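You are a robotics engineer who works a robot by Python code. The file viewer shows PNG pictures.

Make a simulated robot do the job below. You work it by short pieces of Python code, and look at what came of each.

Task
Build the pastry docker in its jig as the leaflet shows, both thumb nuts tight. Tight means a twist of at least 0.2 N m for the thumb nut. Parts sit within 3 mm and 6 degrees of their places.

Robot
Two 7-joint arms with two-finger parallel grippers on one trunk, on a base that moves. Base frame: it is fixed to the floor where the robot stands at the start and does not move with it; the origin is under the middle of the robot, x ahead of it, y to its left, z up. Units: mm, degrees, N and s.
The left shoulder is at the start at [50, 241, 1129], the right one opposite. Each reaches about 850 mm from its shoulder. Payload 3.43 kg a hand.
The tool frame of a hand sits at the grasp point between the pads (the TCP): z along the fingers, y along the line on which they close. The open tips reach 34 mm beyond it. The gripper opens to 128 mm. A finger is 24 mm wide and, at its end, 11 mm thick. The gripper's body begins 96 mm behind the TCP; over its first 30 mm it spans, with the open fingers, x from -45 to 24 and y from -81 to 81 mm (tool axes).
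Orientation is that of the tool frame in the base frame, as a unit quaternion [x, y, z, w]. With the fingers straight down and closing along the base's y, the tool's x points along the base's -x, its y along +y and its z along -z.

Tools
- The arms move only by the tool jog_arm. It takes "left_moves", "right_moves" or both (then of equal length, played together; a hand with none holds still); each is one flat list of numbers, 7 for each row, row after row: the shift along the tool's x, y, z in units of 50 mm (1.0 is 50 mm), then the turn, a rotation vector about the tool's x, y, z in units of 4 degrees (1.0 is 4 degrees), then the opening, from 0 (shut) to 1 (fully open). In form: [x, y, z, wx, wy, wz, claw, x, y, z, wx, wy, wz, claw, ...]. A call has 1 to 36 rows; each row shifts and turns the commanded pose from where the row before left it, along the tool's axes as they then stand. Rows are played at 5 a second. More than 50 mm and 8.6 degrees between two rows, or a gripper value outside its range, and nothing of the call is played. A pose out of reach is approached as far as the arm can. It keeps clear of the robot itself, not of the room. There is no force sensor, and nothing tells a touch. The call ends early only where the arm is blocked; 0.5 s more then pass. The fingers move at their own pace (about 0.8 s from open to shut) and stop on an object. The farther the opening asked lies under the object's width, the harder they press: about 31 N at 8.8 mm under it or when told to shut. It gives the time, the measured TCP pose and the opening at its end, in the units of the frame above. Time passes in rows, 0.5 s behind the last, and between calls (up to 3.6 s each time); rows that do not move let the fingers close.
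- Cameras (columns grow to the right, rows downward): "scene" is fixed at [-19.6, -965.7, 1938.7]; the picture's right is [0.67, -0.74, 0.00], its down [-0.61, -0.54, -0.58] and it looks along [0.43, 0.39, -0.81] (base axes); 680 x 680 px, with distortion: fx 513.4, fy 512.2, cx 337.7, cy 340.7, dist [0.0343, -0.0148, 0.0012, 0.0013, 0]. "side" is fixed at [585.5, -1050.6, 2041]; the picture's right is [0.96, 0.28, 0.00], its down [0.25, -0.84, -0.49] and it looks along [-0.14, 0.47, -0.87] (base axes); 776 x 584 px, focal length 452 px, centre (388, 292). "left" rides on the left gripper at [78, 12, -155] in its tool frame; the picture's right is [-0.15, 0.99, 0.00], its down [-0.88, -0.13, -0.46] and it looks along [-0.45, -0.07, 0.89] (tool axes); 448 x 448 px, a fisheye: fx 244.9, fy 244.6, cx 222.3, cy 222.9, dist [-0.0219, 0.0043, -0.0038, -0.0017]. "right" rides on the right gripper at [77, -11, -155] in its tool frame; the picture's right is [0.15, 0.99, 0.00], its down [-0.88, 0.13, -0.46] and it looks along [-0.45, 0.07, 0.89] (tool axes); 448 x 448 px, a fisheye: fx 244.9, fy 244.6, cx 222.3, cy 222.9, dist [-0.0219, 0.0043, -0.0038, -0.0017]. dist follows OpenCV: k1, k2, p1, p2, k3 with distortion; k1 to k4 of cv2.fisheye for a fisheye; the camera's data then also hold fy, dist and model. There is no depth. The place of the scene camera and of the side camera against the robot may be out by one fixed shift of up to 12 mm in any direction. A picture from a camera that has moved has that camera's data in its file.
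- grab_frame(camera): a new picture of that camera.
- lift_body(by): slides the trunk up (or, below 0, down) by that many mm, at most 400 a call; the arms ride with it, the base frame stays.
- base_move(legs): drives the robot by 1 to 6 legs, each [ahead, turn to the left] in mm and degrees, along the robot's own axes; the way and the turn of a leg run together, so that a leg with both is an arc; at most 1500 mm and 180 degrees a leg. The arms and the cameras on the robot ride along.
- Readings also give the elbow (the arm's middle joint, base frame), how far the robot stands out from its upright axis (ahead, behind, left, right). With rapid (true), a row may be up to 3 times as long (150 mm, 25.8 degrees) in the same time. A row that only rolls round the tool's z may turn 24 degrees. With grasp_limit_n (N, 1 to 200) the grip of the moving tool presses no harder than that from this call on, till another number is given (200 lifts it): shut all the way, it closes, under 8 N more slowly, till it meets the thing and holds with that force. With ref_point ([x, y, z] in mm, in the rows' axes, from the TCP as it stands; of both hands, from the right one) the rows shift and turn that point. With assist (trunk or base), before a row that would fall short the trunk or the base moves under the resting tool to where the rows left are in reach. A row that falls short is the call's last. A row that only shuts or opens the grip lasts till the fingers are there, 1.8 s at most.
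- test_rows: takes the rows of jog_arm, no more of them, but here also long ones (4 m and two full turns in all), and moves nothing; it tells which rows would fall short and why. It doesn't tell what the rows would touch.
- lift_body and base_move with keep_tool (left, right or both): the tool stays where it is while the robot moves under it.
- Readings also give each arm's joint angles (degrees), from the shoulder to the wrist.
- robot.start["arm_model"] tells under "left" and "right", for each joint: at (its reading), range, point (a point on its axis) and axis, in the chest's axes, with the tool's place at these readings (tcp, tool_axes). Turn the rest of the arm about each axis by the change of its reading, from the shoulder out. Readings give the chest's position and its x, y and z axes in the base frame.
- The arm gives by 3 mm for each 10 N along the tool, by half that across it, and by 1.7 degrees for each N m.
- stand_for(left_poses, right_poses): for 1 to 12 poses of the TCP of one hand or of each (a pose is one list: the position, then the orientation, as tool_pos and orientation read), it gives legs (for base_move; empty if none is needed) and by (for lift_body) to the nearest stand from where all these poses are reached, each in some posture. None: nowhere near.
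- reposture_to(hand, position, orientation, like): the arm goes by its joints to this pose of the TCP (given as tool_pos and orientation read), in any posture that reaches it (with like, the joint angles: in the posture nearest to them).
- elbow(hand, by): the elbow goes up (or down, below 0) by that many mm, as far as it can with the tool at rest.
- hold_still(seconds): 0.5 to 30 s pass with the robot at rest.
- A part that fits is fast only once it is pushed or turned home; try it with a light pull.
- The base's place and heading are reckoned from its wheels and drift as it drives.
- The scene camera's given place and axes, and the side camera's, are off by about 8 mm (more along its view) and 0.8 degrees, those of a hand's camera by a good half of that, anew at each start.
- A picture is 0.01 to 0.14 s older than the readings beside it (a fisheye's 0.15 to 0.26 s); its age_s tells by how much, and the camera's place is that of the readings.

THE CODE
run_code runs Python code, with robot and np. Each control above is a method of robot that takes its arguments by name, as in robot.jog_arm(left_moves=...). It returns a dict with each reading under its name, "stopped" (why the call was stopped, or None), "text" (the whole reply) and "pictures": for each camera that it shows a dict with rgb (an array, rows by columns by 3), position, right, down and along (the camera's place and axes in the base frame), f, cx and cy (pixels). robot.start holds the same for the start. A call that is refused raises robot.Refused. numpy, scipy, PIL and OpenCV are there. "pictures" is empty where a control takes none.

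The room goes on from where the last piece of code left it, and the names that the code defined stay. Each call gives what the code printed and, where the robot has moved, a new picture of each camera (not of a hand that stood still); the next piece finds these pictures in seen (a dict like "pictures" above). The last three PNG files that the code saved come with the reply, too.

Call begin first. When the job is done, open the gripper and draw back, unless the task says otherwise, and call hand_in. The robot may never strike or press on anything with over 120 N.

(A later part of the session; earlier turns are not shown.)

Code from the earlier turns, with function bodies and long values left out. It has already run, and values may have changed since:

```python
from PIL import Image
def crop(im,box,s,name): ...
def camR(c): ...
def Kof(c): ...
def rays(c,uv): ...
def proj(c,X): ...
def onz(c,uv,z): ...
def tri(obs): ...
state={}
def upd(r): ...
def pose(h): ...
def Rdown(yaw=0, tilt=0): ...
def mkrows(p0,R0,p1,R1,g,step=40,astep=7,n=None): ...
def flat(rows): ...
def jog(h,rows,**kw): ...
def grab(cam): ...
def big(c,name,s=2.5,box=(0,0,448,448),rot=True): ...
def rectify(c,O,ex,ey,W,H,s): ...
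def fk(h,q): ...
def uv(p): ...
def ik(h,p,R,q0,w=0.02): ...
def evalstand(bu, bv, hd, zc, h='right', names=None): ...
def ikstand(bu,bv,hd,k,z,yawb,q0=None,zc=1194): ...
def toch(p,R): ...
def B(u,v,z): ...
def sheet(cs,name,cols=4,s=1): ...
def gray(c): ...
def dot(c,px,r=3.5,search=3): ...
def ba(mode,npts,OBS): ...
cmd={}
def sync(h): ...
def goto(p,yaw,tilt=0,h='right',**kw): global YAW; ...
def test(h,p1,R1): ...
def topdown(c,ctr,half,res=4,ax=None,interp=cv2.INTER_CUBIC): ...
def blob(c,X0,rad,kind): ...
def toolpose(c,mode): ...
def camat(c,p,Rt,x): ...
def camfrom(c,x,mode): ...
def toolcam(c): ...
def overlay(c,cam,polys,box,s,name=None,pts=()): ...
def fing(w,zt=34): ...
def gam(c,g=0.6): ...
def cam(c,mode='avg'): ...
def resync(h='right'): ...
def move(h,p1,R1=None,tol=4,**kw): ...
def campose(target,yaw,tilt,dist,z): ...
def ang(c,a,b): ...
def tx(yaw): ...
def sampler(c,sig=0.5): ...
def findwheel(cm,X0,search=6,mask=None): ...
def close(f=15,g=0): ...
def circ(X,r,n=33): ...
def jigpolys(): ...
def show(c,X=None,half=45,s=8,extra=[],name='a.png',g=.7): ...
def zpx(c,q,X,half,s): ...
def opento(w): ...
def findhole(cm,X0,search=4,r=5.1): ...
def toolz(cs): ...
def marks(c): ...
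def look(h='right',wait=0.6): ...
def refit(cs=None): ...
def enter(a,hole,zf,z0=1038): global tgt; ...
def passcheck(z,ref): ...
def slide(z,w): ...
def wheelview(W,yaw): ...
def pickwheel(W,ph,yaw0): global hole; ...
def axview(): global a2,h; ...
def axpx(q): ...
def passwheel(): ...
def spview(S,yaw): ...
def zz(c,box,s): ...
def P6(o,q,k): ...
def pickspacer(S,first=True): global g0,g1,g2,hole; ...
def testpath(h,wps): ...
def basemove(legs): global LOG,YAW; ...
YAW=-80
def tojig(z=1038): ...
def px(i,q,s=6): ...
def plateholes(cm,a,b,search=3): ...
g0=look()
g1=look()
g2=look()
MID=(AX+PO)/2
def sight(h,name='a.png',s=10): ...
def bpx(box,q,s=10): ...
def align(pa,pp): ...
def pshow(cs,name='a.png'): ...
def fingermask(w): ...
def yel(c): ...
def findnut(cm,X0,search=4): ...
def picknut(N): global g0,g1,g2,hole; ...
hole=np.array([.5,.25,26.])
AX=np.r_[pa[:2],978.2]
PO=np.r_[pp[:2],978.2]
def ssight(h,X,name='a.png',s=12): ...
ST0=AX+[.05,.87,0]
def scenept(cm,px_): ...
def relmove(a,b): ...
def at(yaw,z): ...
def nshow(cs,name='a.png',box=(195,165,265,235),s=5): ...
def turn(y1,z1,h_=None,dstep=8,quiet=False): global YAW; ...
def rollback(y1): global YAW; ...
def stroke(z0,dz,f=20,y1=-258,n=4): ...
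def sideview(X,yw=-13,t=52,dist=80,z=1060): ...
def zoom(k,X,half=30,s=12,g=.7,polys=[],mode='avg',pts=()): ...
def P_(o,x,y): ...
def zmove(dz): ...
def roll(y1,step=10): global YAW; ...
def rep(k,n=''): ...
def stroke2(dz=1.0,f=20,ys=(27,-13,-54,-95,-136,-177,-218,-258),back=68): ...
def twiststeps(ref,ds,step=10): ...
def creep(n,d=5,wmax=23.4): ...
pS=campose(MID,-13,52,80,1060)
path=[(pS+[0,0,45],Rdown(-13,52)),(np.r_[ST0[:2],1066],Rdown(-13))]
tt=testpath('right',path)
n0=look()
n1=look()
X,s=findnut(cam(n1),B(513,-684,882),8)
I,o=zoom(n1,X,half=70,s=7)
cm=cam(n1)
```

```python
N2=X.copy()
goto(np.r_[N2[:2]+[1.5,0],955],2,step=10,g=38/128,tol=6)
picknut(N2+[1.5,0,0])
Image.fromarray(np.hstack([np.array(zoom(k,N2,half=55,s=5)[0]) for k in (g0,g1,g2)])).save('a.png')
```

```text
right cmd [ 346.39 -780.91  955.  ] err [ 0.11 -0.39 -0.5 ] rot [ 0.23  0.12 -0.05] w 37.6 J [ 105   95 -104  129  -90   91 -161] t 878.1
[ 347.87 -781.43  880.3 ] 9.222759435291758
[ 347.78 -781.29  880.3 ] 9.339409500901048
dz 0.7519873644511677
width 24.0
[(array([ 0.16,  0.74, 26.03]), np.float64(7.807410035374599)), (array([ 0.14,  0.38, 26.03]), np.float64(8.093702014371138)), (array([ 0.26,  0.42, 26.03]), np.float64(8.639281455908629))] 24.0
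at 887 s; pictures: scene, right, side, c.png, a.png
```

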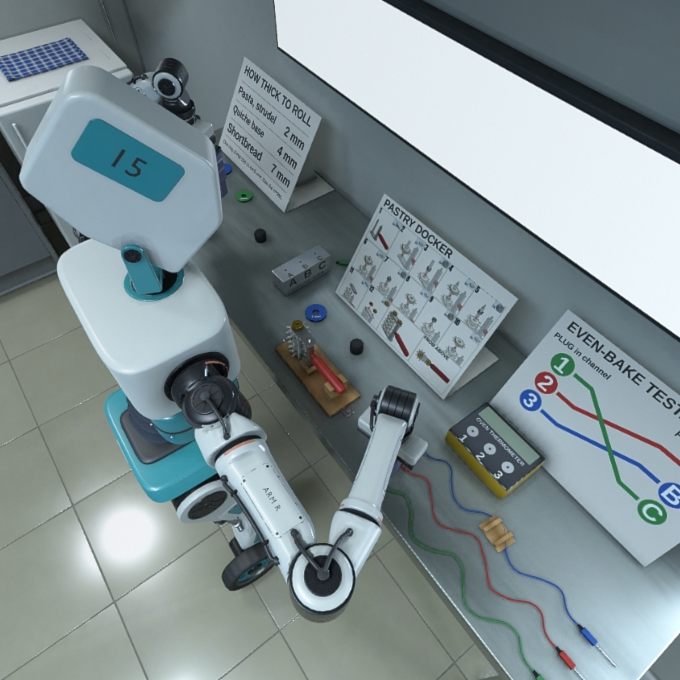

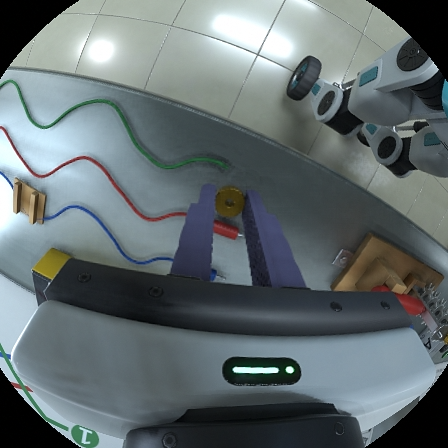

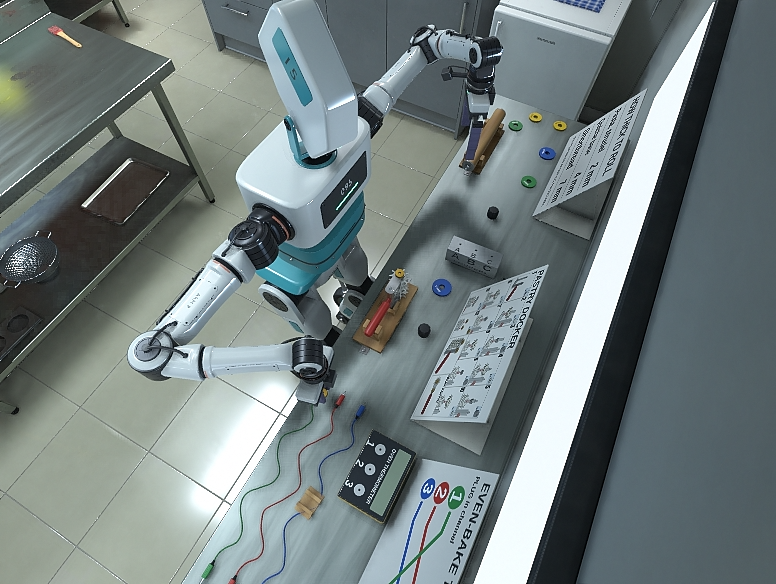

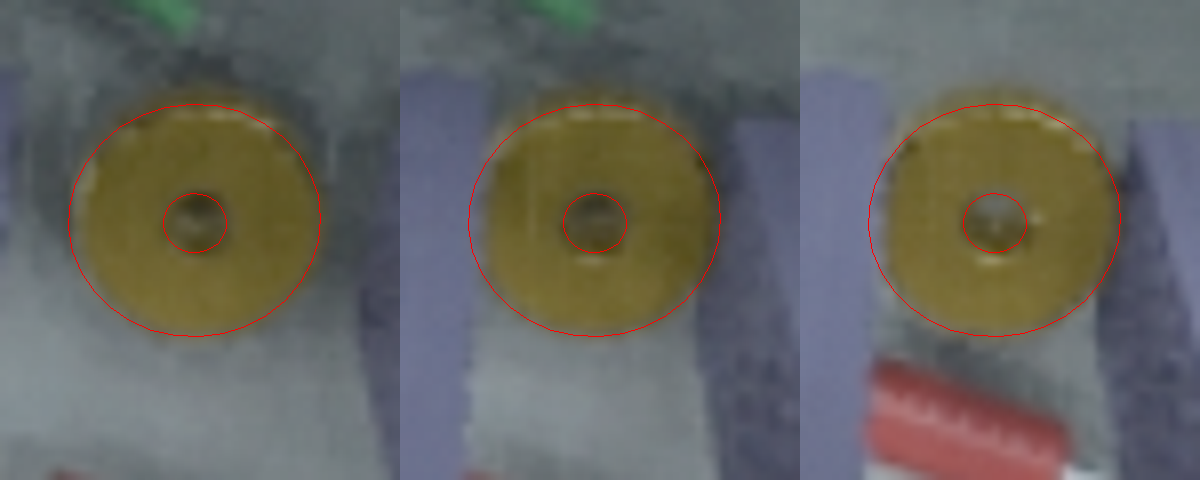

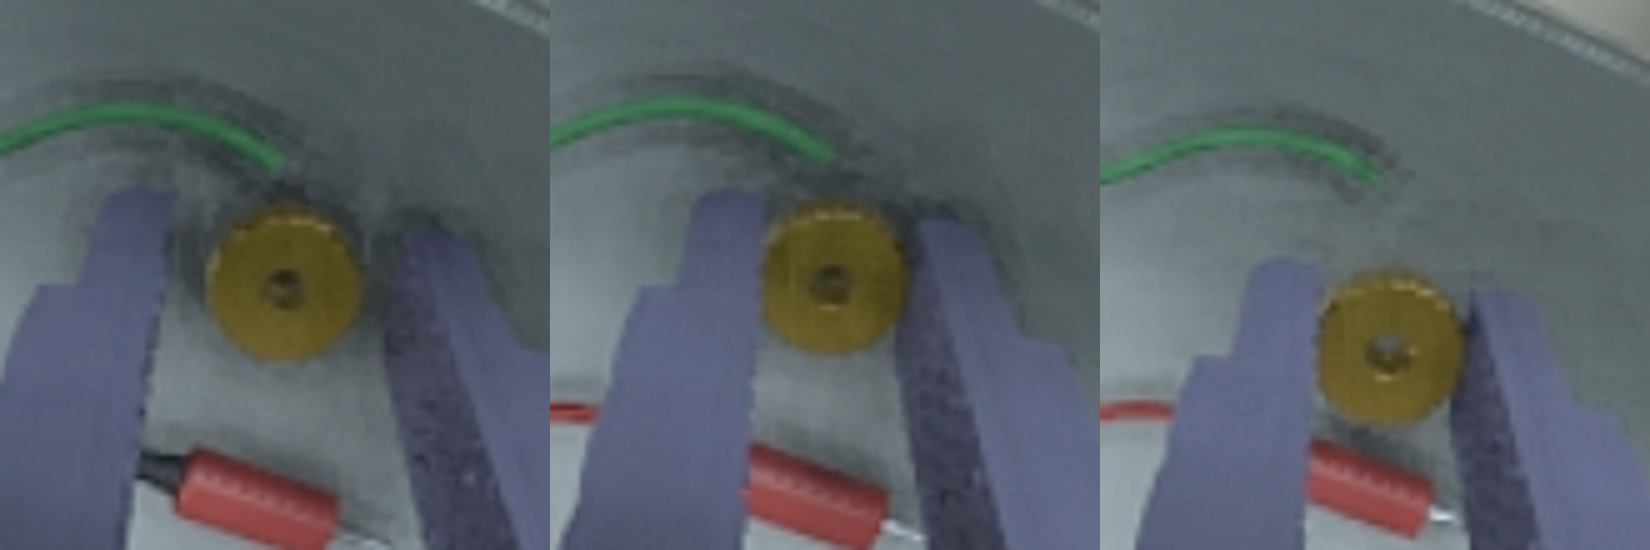

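```python
EB=np.array([-.7,.35,0]);hp=np.r_[(hole-EB)[:2]+[.05,0],0];print(hp)
move('right',np.r_[N2[:2],1050],step=20,tol=6,quiet=True)
PS=PO+[0,0,0]
def sightp(yw,z=1038): return np.r_[(PS-Rdown(yw)@np.array([26,0,0]))[:2],z]
path=[(np.r_[sightp(-13)[:2],1058],Rdown(-13)),(sightp(-13),Rdown(-13))]
tt=testpath('right',path);print(tt);assert 'every row' in tt
goto(path[0][0],-13,step=25,tol=6)
H=[]
for yw in (-13,-193,-103,55):
    goto(sightp(yw,1046),yw,step=15,tol=6,quiet=True);goto(sightp(yw),yw,step=4,tol=6);H.append(look())
Is=[]
for k in H:
    I,o=zoom(k,PO+[0,0,8],half=20,s=11,mode='cmd');I2,o=zoom(k,PO+[0,0,8],half=20,s=11,mode='cmd',polys=[(circ(PO+[0,0,3.5],3.2),'red'),(circ(PO+[0,0,12.8],2.6),'yellow')]);print(o)
    Is.append(np.vstack([np.array(I),np.array(I2)]))
    print('nut1',findnut(cam(k,'cmd'),np.r_[AX[:2],993.7],4),'held',findnut(toolcam(k),hole,2)[0],k['w'])
Image.fromarray(np.hstack(Is)).save('a.png')
```

```text
[0.89 0.03 0.  ]
every row is in reach
right cmd [ 465.61 -482.87 1058.  ] err [0.09 0.07 1.6 ] rot [ 0.1  -0.13  0.03] w 24.0 J [113  30 -94 117 -69  88 -95] t 891.7
right cmd [ 465.61 -482.87 1038.  ] err [-0.41 -0.03 -0.4 ] rot [ 0.1  -0.13  0.14] w 24.0 J [111  30 -95 118 -72  86 -94] t 892.8
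right cmd [ 414.95 -471.18 1038.  ] err [ 0.05  0.68 -0.1 ] rot [ 0.    0.   -0.09] w 24.0 J [ 136   24 -117  128  -57   64   85] t 899.9
right cmd [ 434.43 -502.36 1038.  ] err [0.67 0.26 1.7 ] rot [ 0.11  0.23 -0.24] w 24.0 J [ 123   34 -106  125  -66   77   -6] t 904.2
right cmd [ 455.19 -455.73 1038.  ] err [-0.39  0.93 -0.5 ] rot [ 0.2   0.11 -0.08] w 24.0 J [ 105   26  -89  118  -74   90 -156] t 910.9
(212, 144)
nut1 (array([ 451.08, -429.39,  993.7 ]), np.float64(12.245086147571646)) held [-0.69  1.06 26.03] 24.0
(212, 144)
nut1 (array([ 450.05, -429.37,  993.7 ]), np.float64(16.556614535815626)) held [-0.02  0.6  26.03] 24.0
(212, 144)
nut1 (array([ 449.99, -430.36,  993.7 ]), np.float64(12.741075423644114)) held [-0.65  0.85 26.03] 24.0
(212, 144)
nut1 (array([ 452.06, -428.34,  993.7 ]), np.float64(4.339939295992365)) held [ 0.3   0.37 26.03] 24.0
at 911 s; pictures: scene, right, side, a.png
```

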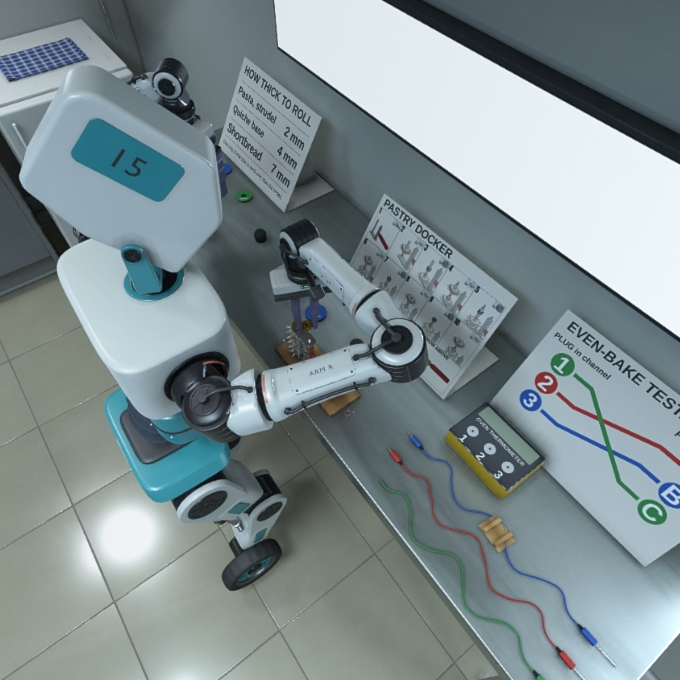

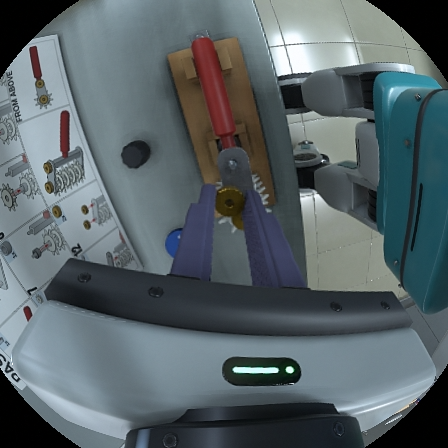

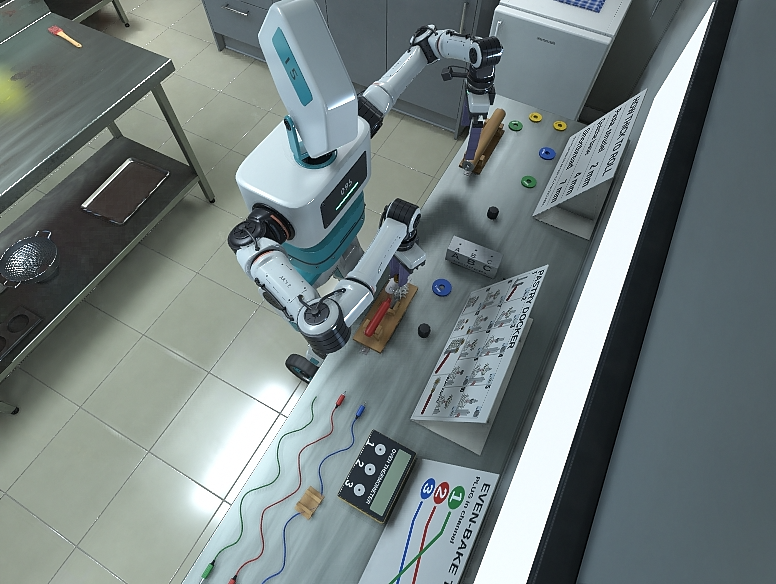

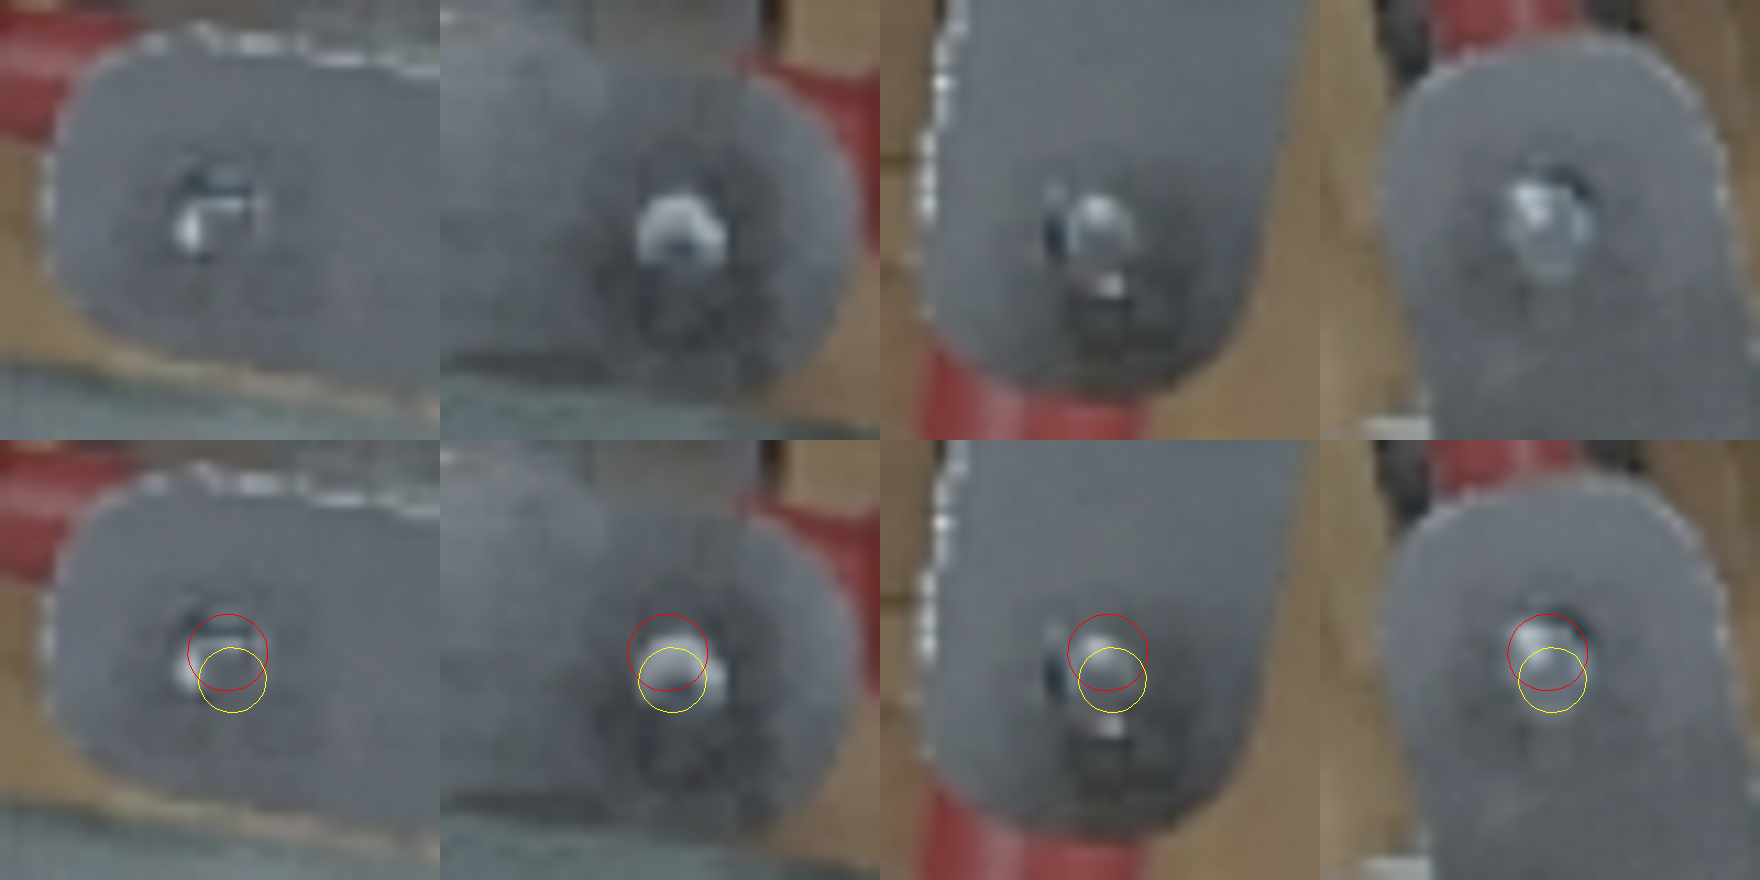

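```python
STA=ST0.copy();ST0=PO+[-.4,-.6,0];NY=55
goto(at(NY,1038),NY,step=6,tol=6);h0=look()
I=[np.array(overlay(gam(c,.7),toolcam(c),[(circ(hole,3.2),'red'),(circ(hole,12.7),'red')],(205,175,255,230),7)) for c in [g2]+H+[h0]]
Image.fromarray(np.vstack([np.hstack(I[:3]),np.hstack(I[3:])])).save('a.png')
print(findnut(toolcam(h0),hole,2),findnut(cam(h0,'cmd'),np.r_[AX[:2],993.7],4))
```

```text
right cmd [ 440.42 -476.91 1038.  ] err [-0.22 -0.39 -1.1 ] rot [-0.    0.26 -0.13] w 24.0 J [ 105   30  -89  123  -74   90 -156] t 912.8
(array([ 0.29,  0.17, 26.03]), np.float64(7.310045243638289)) (array([ 451.27, -428.75,  993.7 ]), np.float64(9.643403898446138))
at 913 s; pictures: scene, right, side, a.png
```

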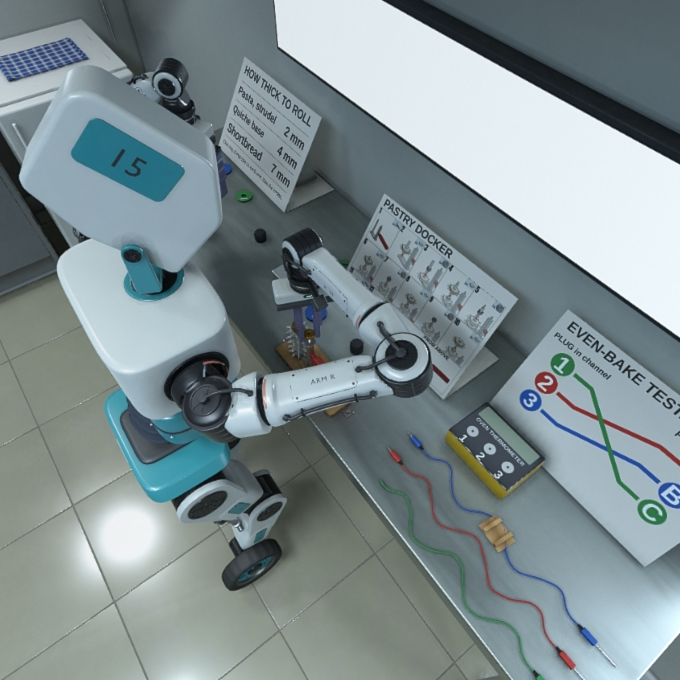

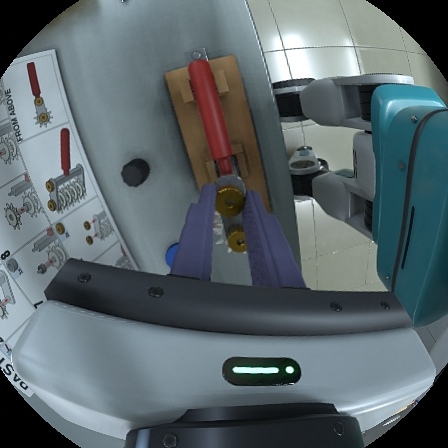

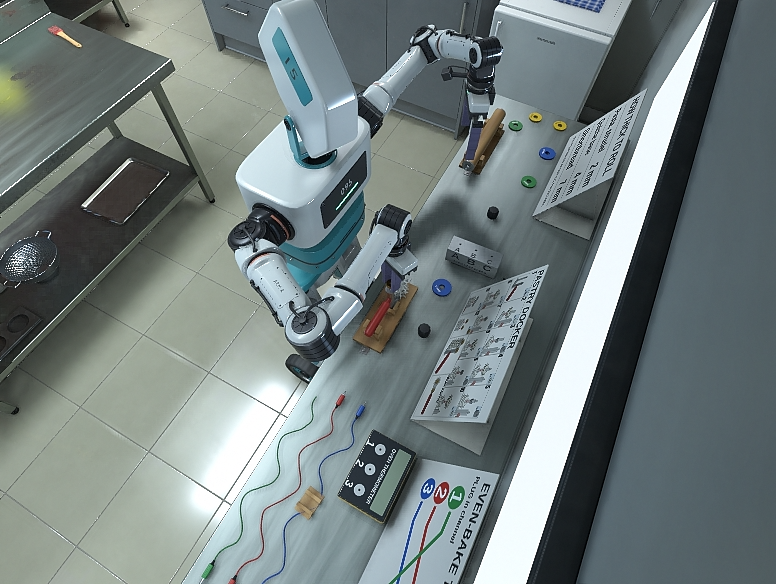

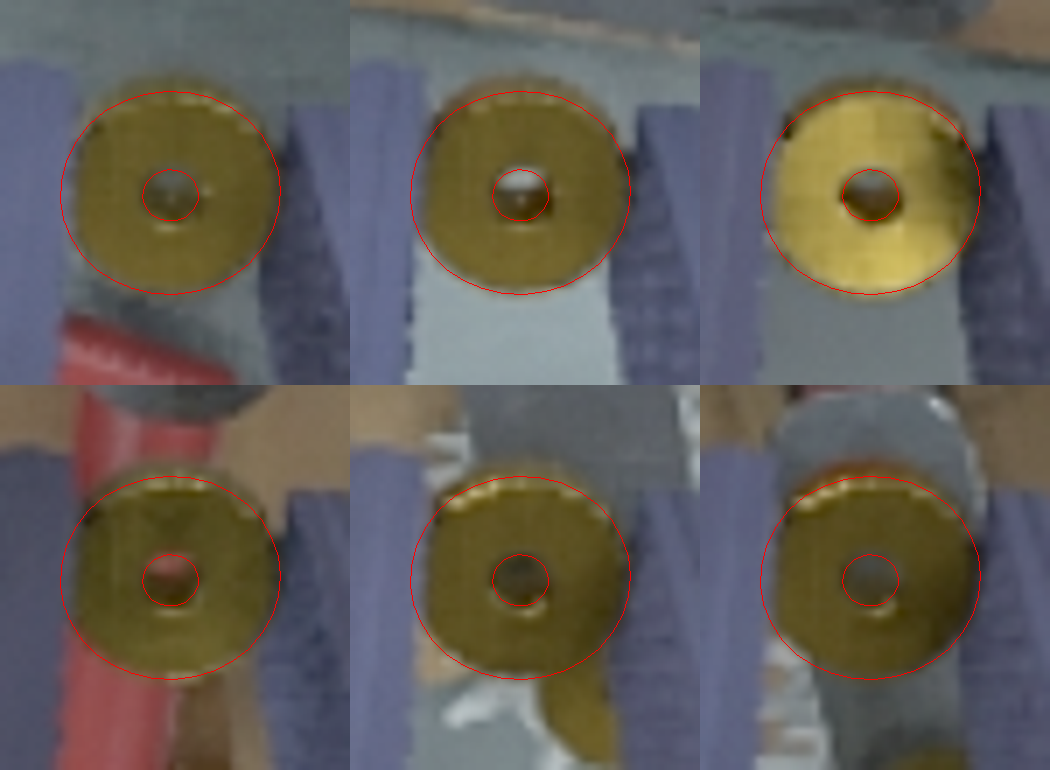

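```python
move('right',at(NY,1032),step=3,quiet=True);r0=look();rep(r0)
L=[r0]
for z in (1030,1028.5,1027,1025.5,1024,1022.5,1021,1020):
    move('right',at(NY,z),quiet=True);k=look();x=relmove(r0,k);L.append(k)
    print(z,'act',round(toolpose(k,'avg')[0][2],2),x,'nut',findnut(toolcam(k),hole,2)[0][:2],k['w'],'nut1',findnut(cam(k,'cmd'),np.r_[AX[:2],993.7],3)[0][:2])
    if x[0][2]>1.0: break
nshow(L)
```

```text
yaw 55 cmd z 1032.0 d [-0.36  0.25 -0.1 ] rot [ 0.04  0.19 -0.18] w 24.0 nut [0.3  0.26]
1030 act 1029.31 (array([ 0.04,  0.4 , -0.2 , -0.1 , -0.01, -0.07]), 195, 0.05) nut [0.31 0.36] 24.0 nut1 [ 451.23 -428.24]
1028.5 act 1027.84 (array([-0.13,  0.1 , -0.43, -0.06, -0.09, -0.01]), 195, 0.06) nut [0.25 0.32] 24.0 nut1 [ 450.71 -428.62]
1027 act 1026.82 (array([-0.21,  0.13, -0.18, -0.09, -0.15, -0.  ]), 195, 0.06) nut [0.27 0.32] 24.0 nut1 [ 450.8 -428.8]
1025.5 act 1025.66 (array([ 0.21,  0.45, -0.15, -0.17, -0.05, -0.07]), 195, 0.09) nut [0.25 0.3 ] 24.0 nut1 [ 450.82 -428.75]
1024 act 1023.5 (array([ 0.09,  0.48,  0.24, -0.18, -0.08, -0.06]), 195, 0.09) nut [0.25 0.37] 24.0 nut1 [ 450.79 -429.06]
1022.5 act 1022.01 (array([-0.27,  0.17, -1.11, -0.2 , -0.24, -0.01]), 194, 0.1) nut [0.36 0.37] 24.0 nut1 [ 450.76 -428.83]
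1021 act 1022.02 (array([-0.3 ,  0.24,  0.47, -0.2 , -0.24, -0.01]), 194, 0.1) nut [0.33 0.26] 24.0 nut1 [ 450.43 -429.8 ]
1020 act 1021.99 (array([-0.6 ,  0.31,  0.91, -0.24, -0.42, -0.02]), 194, 0.1) nut [0.29 0.22] 24.1 nut1 [ 450.22 -430.43]
at 923 s; pictures: scene, right, side, a.png
```

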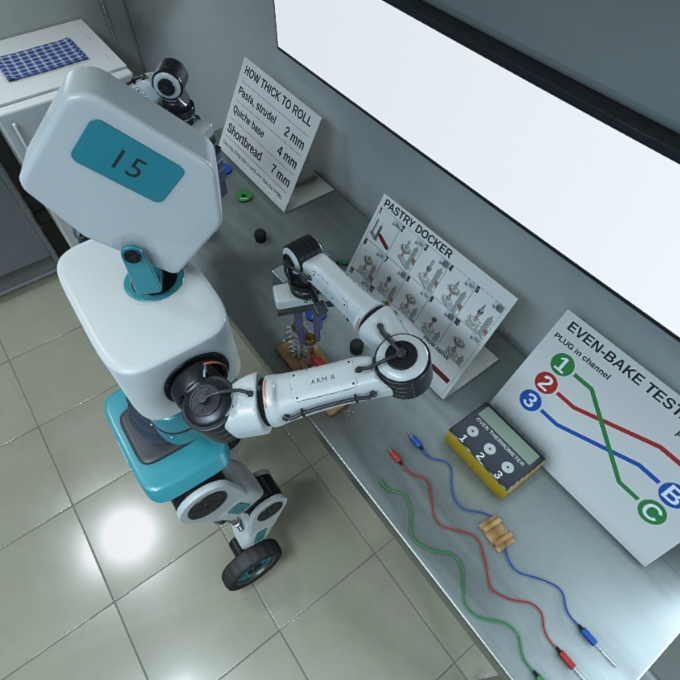

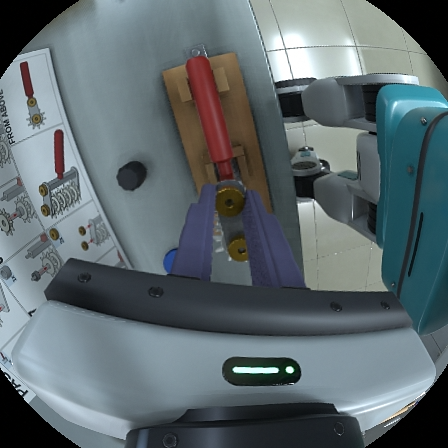

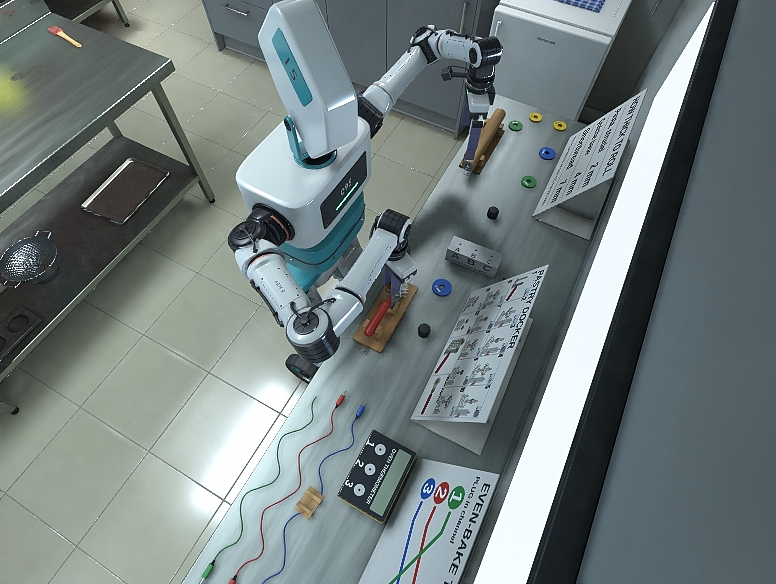

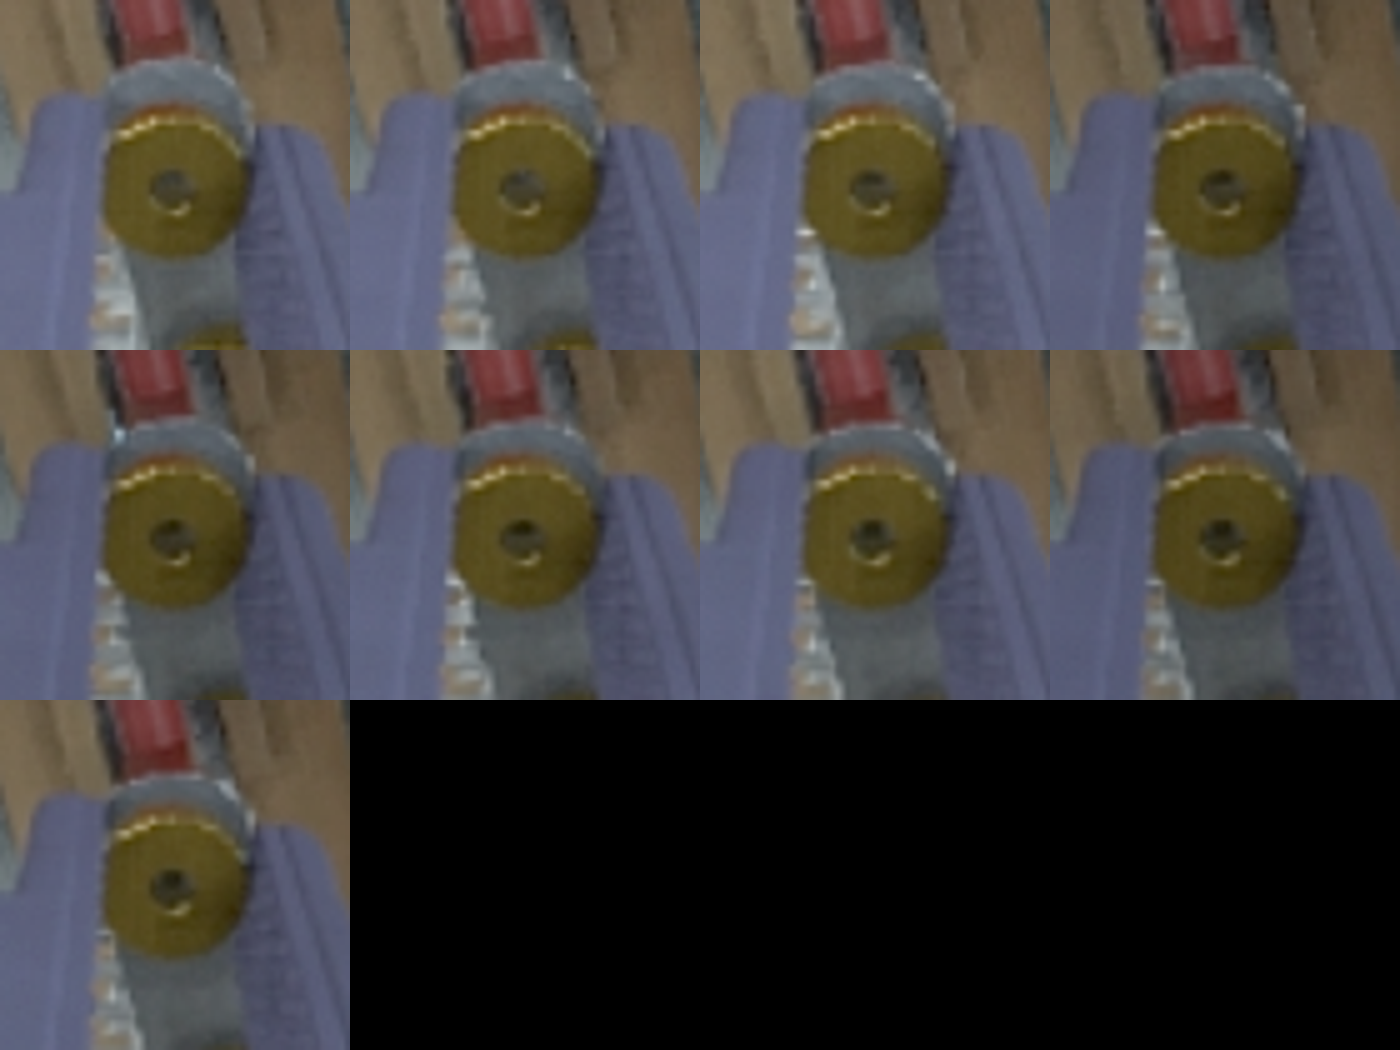

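```python
S=[L[-1]]
for y in (10,-35,-80,-125,-170,-215,-260):
    S.append(turn(y,1020))
opento(34);s7=look();x=relmove(S[-1],s7);print('release',x,'twist N m %.2f'%(-x[0][5]/1.7));rep(s7);S.append(s7)
nshow(S)
```

```text
yaw 10 z 1020 act z 1020.83 dxy [-0.03  0.54] rot [-0.11 -0.04 -0.06] w 23.3 J7 -111.1 nut [0.54 0.08]
yaw -35 z 1020 act z 1021.08 dxy [-0.4  -0.16] rot [-0.05 -0.14 -0.14] w 23.3 J7 -67.2 nut [0.46 0.69]
yaw -80 z 1020 act z 1021.02 dxy [-0.35  0.05] rot [-0.03 -0.13 -0.32] w 23.3 J7 -22.9 nut [0.11 0.38]
yaw -125 z 1020 act z 1019.69 dxy [0.31 0.29] rot [-0.36 -0.08 -0.3 ] w 23.3 J7 20.6 nut [0.24 0.74]
yaw -170 z 1020 act z 1020.31 dxy [0.13 0.88] rot [-0.1  0.2 -0.3] w 23.3 J7 63.6 nut [0.16 0.63]
yaw -215 z 1020 act z 1020.31 dxy [-0.22  1.3 ] rot [ 0.03  0.18 -0.27] w 23.3 J7 105.7 nut [0.35 0.45]
yaw -260 z 1020 act z 1020.39 dxy [0.18 1.34] rot [-0.02  0.23 -0.12] w 23.3 J7 146.0 nut [0.04 0.63]
width 34.0
release (array([ 0.26, -0.26, -0.76, -0.02, -0.01,  0.  ]), 160, 0.03) twist N m -0.00
 yaw -260 cmd z 1020.0 d [ 0.22  0.78 -0.27] rot [ 0.01  0.21 -0.15] w 34.0 nut [-1.08  1.36]
at 941 s; pictures: scene, right, side, a.png
```

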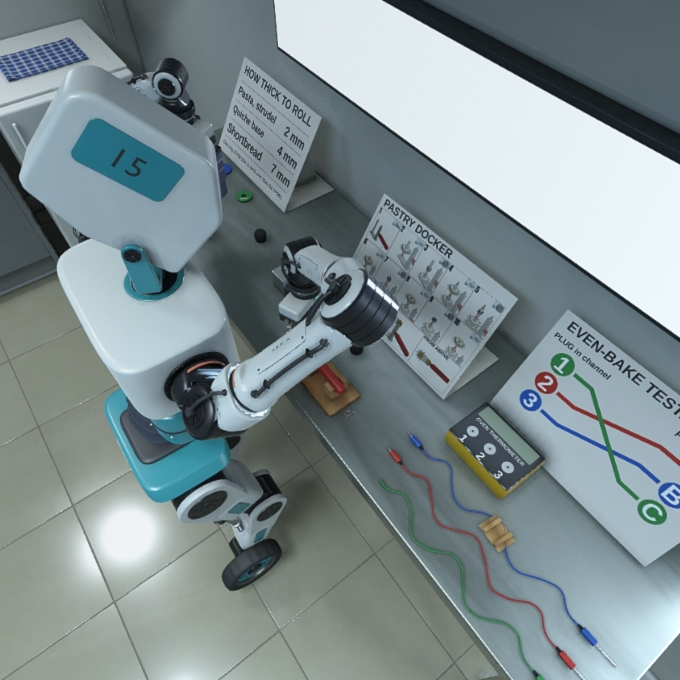

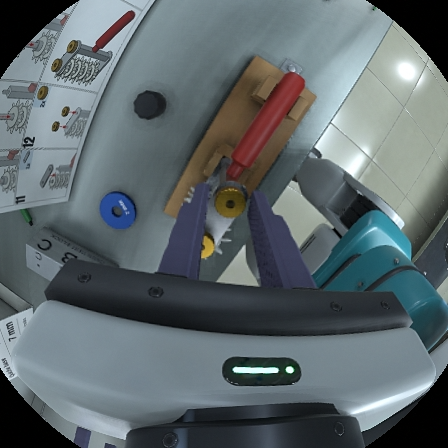

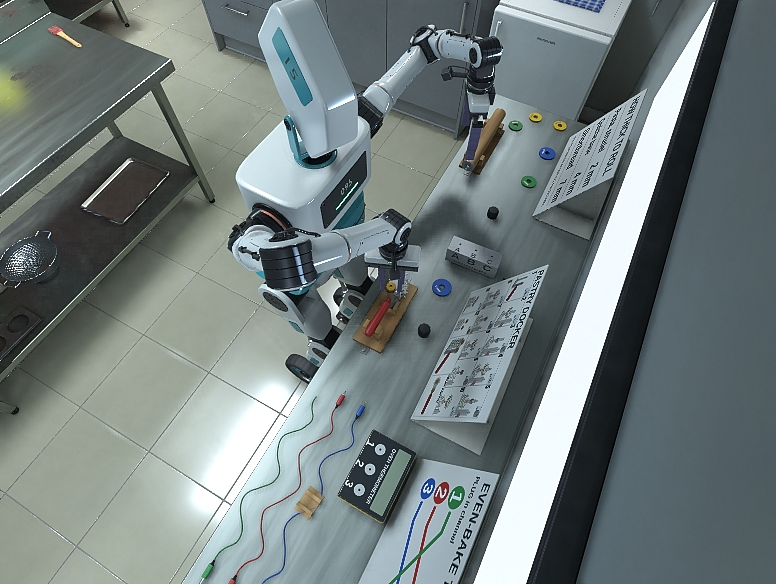

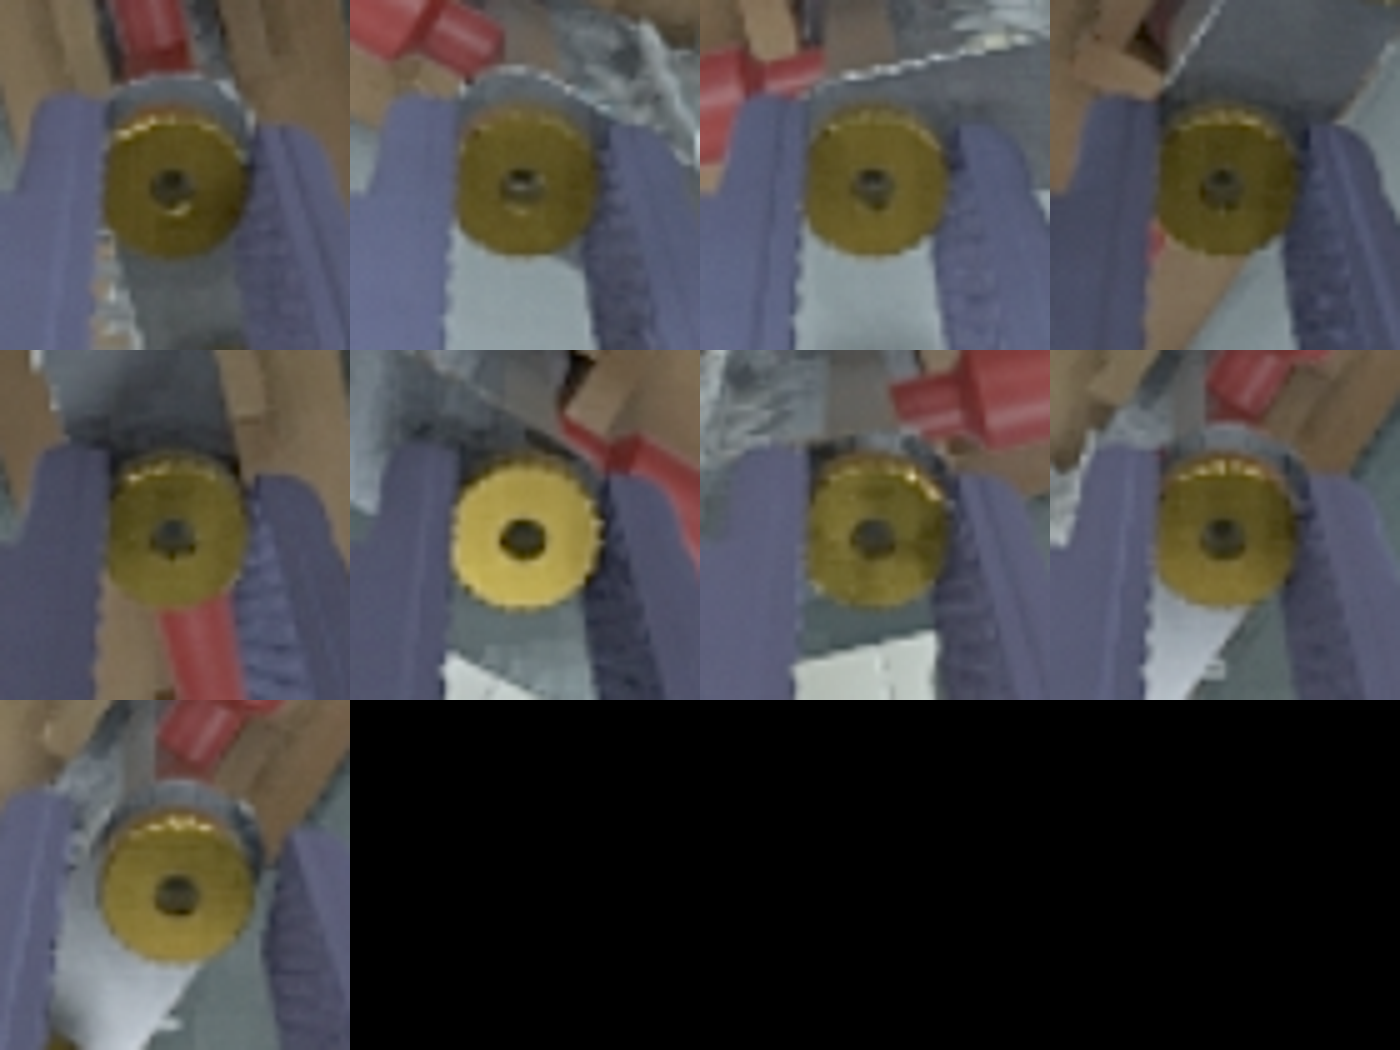

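```python
hp=np.zeros(3)
move('right',at(YAW,1021.5),quiet=True)
C=[]
for y in (-230,-140,-50,40):
    rollback(y);k=look();C.append(k)
    n=findnut(toolcam(k),np.array([0,0.4,25.5]),3)[0];print(y,n,findnut(cam(k,'cmd'),np.r_[ST0[:2],996],3)[0],toolpose(k,'avg')[0],state['right_joint angles'])
nshow(C)
```

```text
-230 [-0.95  0.24 25.5 ] [ 439.07 -477.06  996.  ] [ 440.45 -477.26 1021.44] [132.8, 23.9, -119.3, 124.0, -60.1, 63.3, 119.1]
-140 [-0.14  0.5  25.5 ] [ 440.09 -478.1   996.  ] [ 440.08 -477.25 1021.95] [121.5, 28.2, -108.0, 123.9, -67.4, 73.8, 34.5]
-50 [-0.99  0.55 25.5 ] [ 440.94 -478.03  996.  ] [ 439.17 -477.29 1021.52] [111.7, 30.2, -98.4, 124.0, -72.9, 81.9, -52.2]
40 [-0.81  0.43 25.5 ] [ 440.23 -476.77  996.  ] [ 439.69 -477.7  1020.68] [104.8, 30.7, -91.7, 123.8, -76.0, 87.8, -140.7]
at 949 s; pictures: scene, right, side, a.png
```

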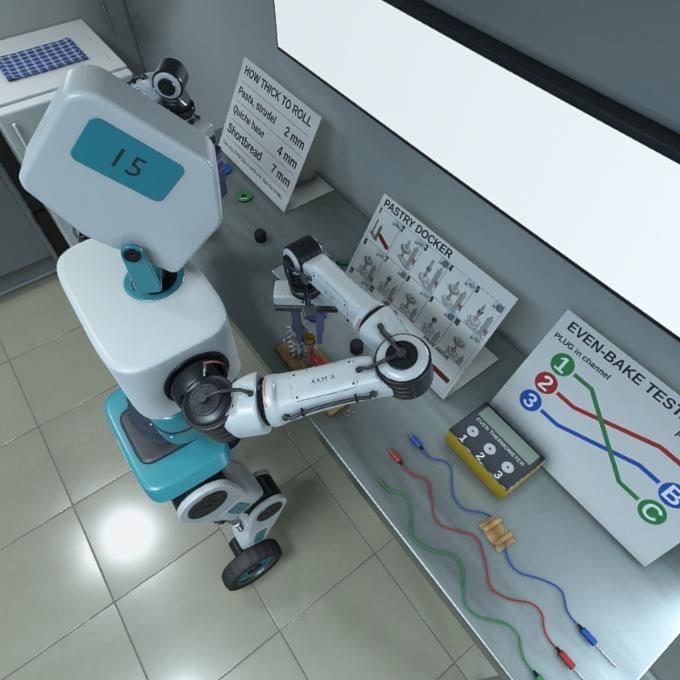

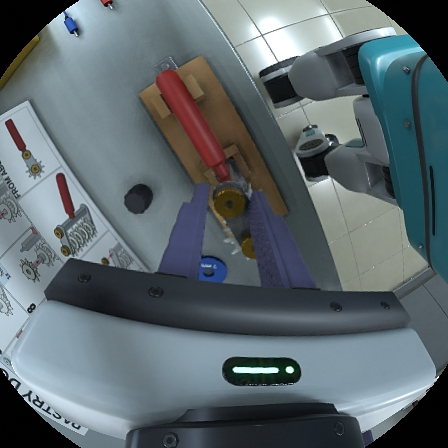

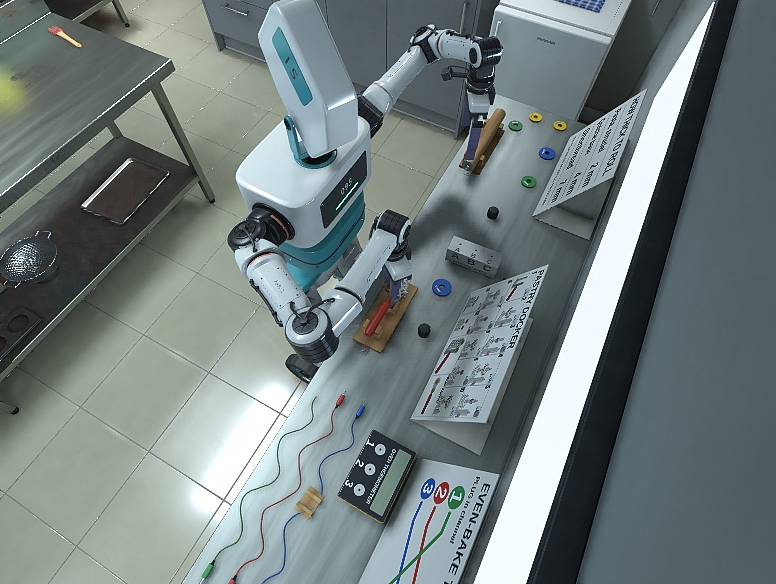

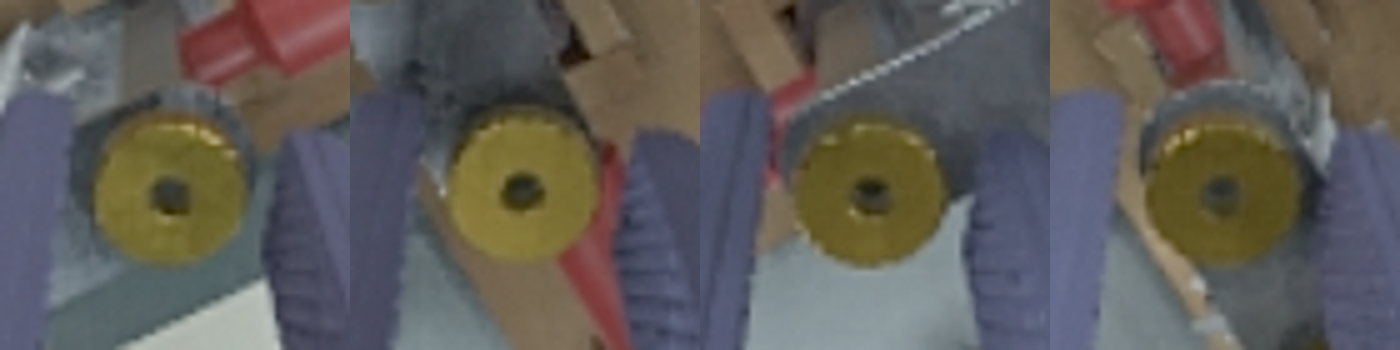

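```python
def stroke3(dz=1.0,f=20,ys=(-25,-105,-185,-265),back=55,op=34):
    s0=look();close(f);s1=look();rep(s1,'closed')
    if dz: zmove(-dz)
    S=[s0,s1]
    for y in ys:
        roll(y);k=look(wait=.5);rep(k);S.append(k)
    opento(op);s7=look();x=relmove(S[-1],s7);print('release',x,'twist N m %.2f'%(-x[0][5]/1.7));S.append(s7)
    if back is not None:
        rollback(back);t0=look();rep(t0,'back');print(relmove(s0,t0));S.append(t0)
    return S
rollback(55)
Sa=stroke3();Sb=stroke3()
nshow(Sa+Sb,s=4)
```

```text
width 23.3
closed yaw 55 cmd z 1021.5 d [-0.24 -0.13 -1.03] rot [ 0.1   0.2  -0.21] w 23.3 nut [-0.96  0.23]
 yaw -25 cmd z 1020.5 d [-0.84  0.11 -0.06] rot [ 0.17  0.02 -0.11] w 23.3 nut [-1.18  0.56]
 yaw -105 cmd z 1020.5 d [-0.08  1.35  0.18] rot [-0.03 -0.06 -0.03] w 23.3 nut [-1.18  0.38]
 yaw -185 cmd z 1020.5 d [ 0.11  1.3  -0.23] rot [-0.13  0.01 -0.12] w 23.3 nut [-1.41  0.53]
 yaw -265 cmd z 1020.5 d [-0.35  0.55 -0.13] rot [0.03 0.12 0.02] w 23.3 nut [-1.44  0.5 ]
width 34.0
release (array([ 0.07, -0.04,  0.07,  0.01,  0.02,  0.08]), 169, 0.03) twist N m -0.05
back yaw 55 cmd z 1020.5 d [0.59 0.87 0.09] rot [ 0.29  0.14 -0.26] w 34.0 nut [-0.69  0.69]
(array([ 0.66,  0.3 ,  0.37,  0.22, -0.01, -0.21]), 188, 0.04)
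width 23.6
closed yaw 55 cmd z 1020.5 d [ 0.33  0.85 -0.29] rot [ 0.08 -0.14  0.15] w 23.6 nut [-0.68  0.4 ]
 yaw -25 cmd z 1019.5 d [-0.87  0.83  0.64] rot [-0.09 -0.08 -0.32] w 23.2 nut [-0.52  0.25]
 yaw -105 cmd z 1019.5 d [-1.05  0.73  0.73] rot [-0.18 -0.01 -0.27] w 23.2 nut [-0.66  0.77]
 yaw -185 cmd z 1019.5 d [-0.09  1.15 -0.29] rot [ 0.09  0.14 -0.26] w 23.2 nut [-1.07  0.64]
 yaw -265 cmd z 1019.5 d [0.18 1.17 0.45] rot [ 0.23 -0.02 -0.13] w 23.2 nut [-0.83  0.83]
width 33.8
release (array([ 0.  ,  0.06, -0.  , -0.01, -0.  ,  0.02]), 159, 0.02) twist N m -0.01
back yaw 55 cmd z 1019.5 d [-0.45  0.05  0.23] rot [ 0.12  0.23 -0.03] w 33.8 nut [-0.91  0.59]
(array([-0.32,  0.02, -0.2 , -0.21,  0.02,  0.21]), 187, 0.05)
at 987 s; pictures: scene, right, side, a.png
```

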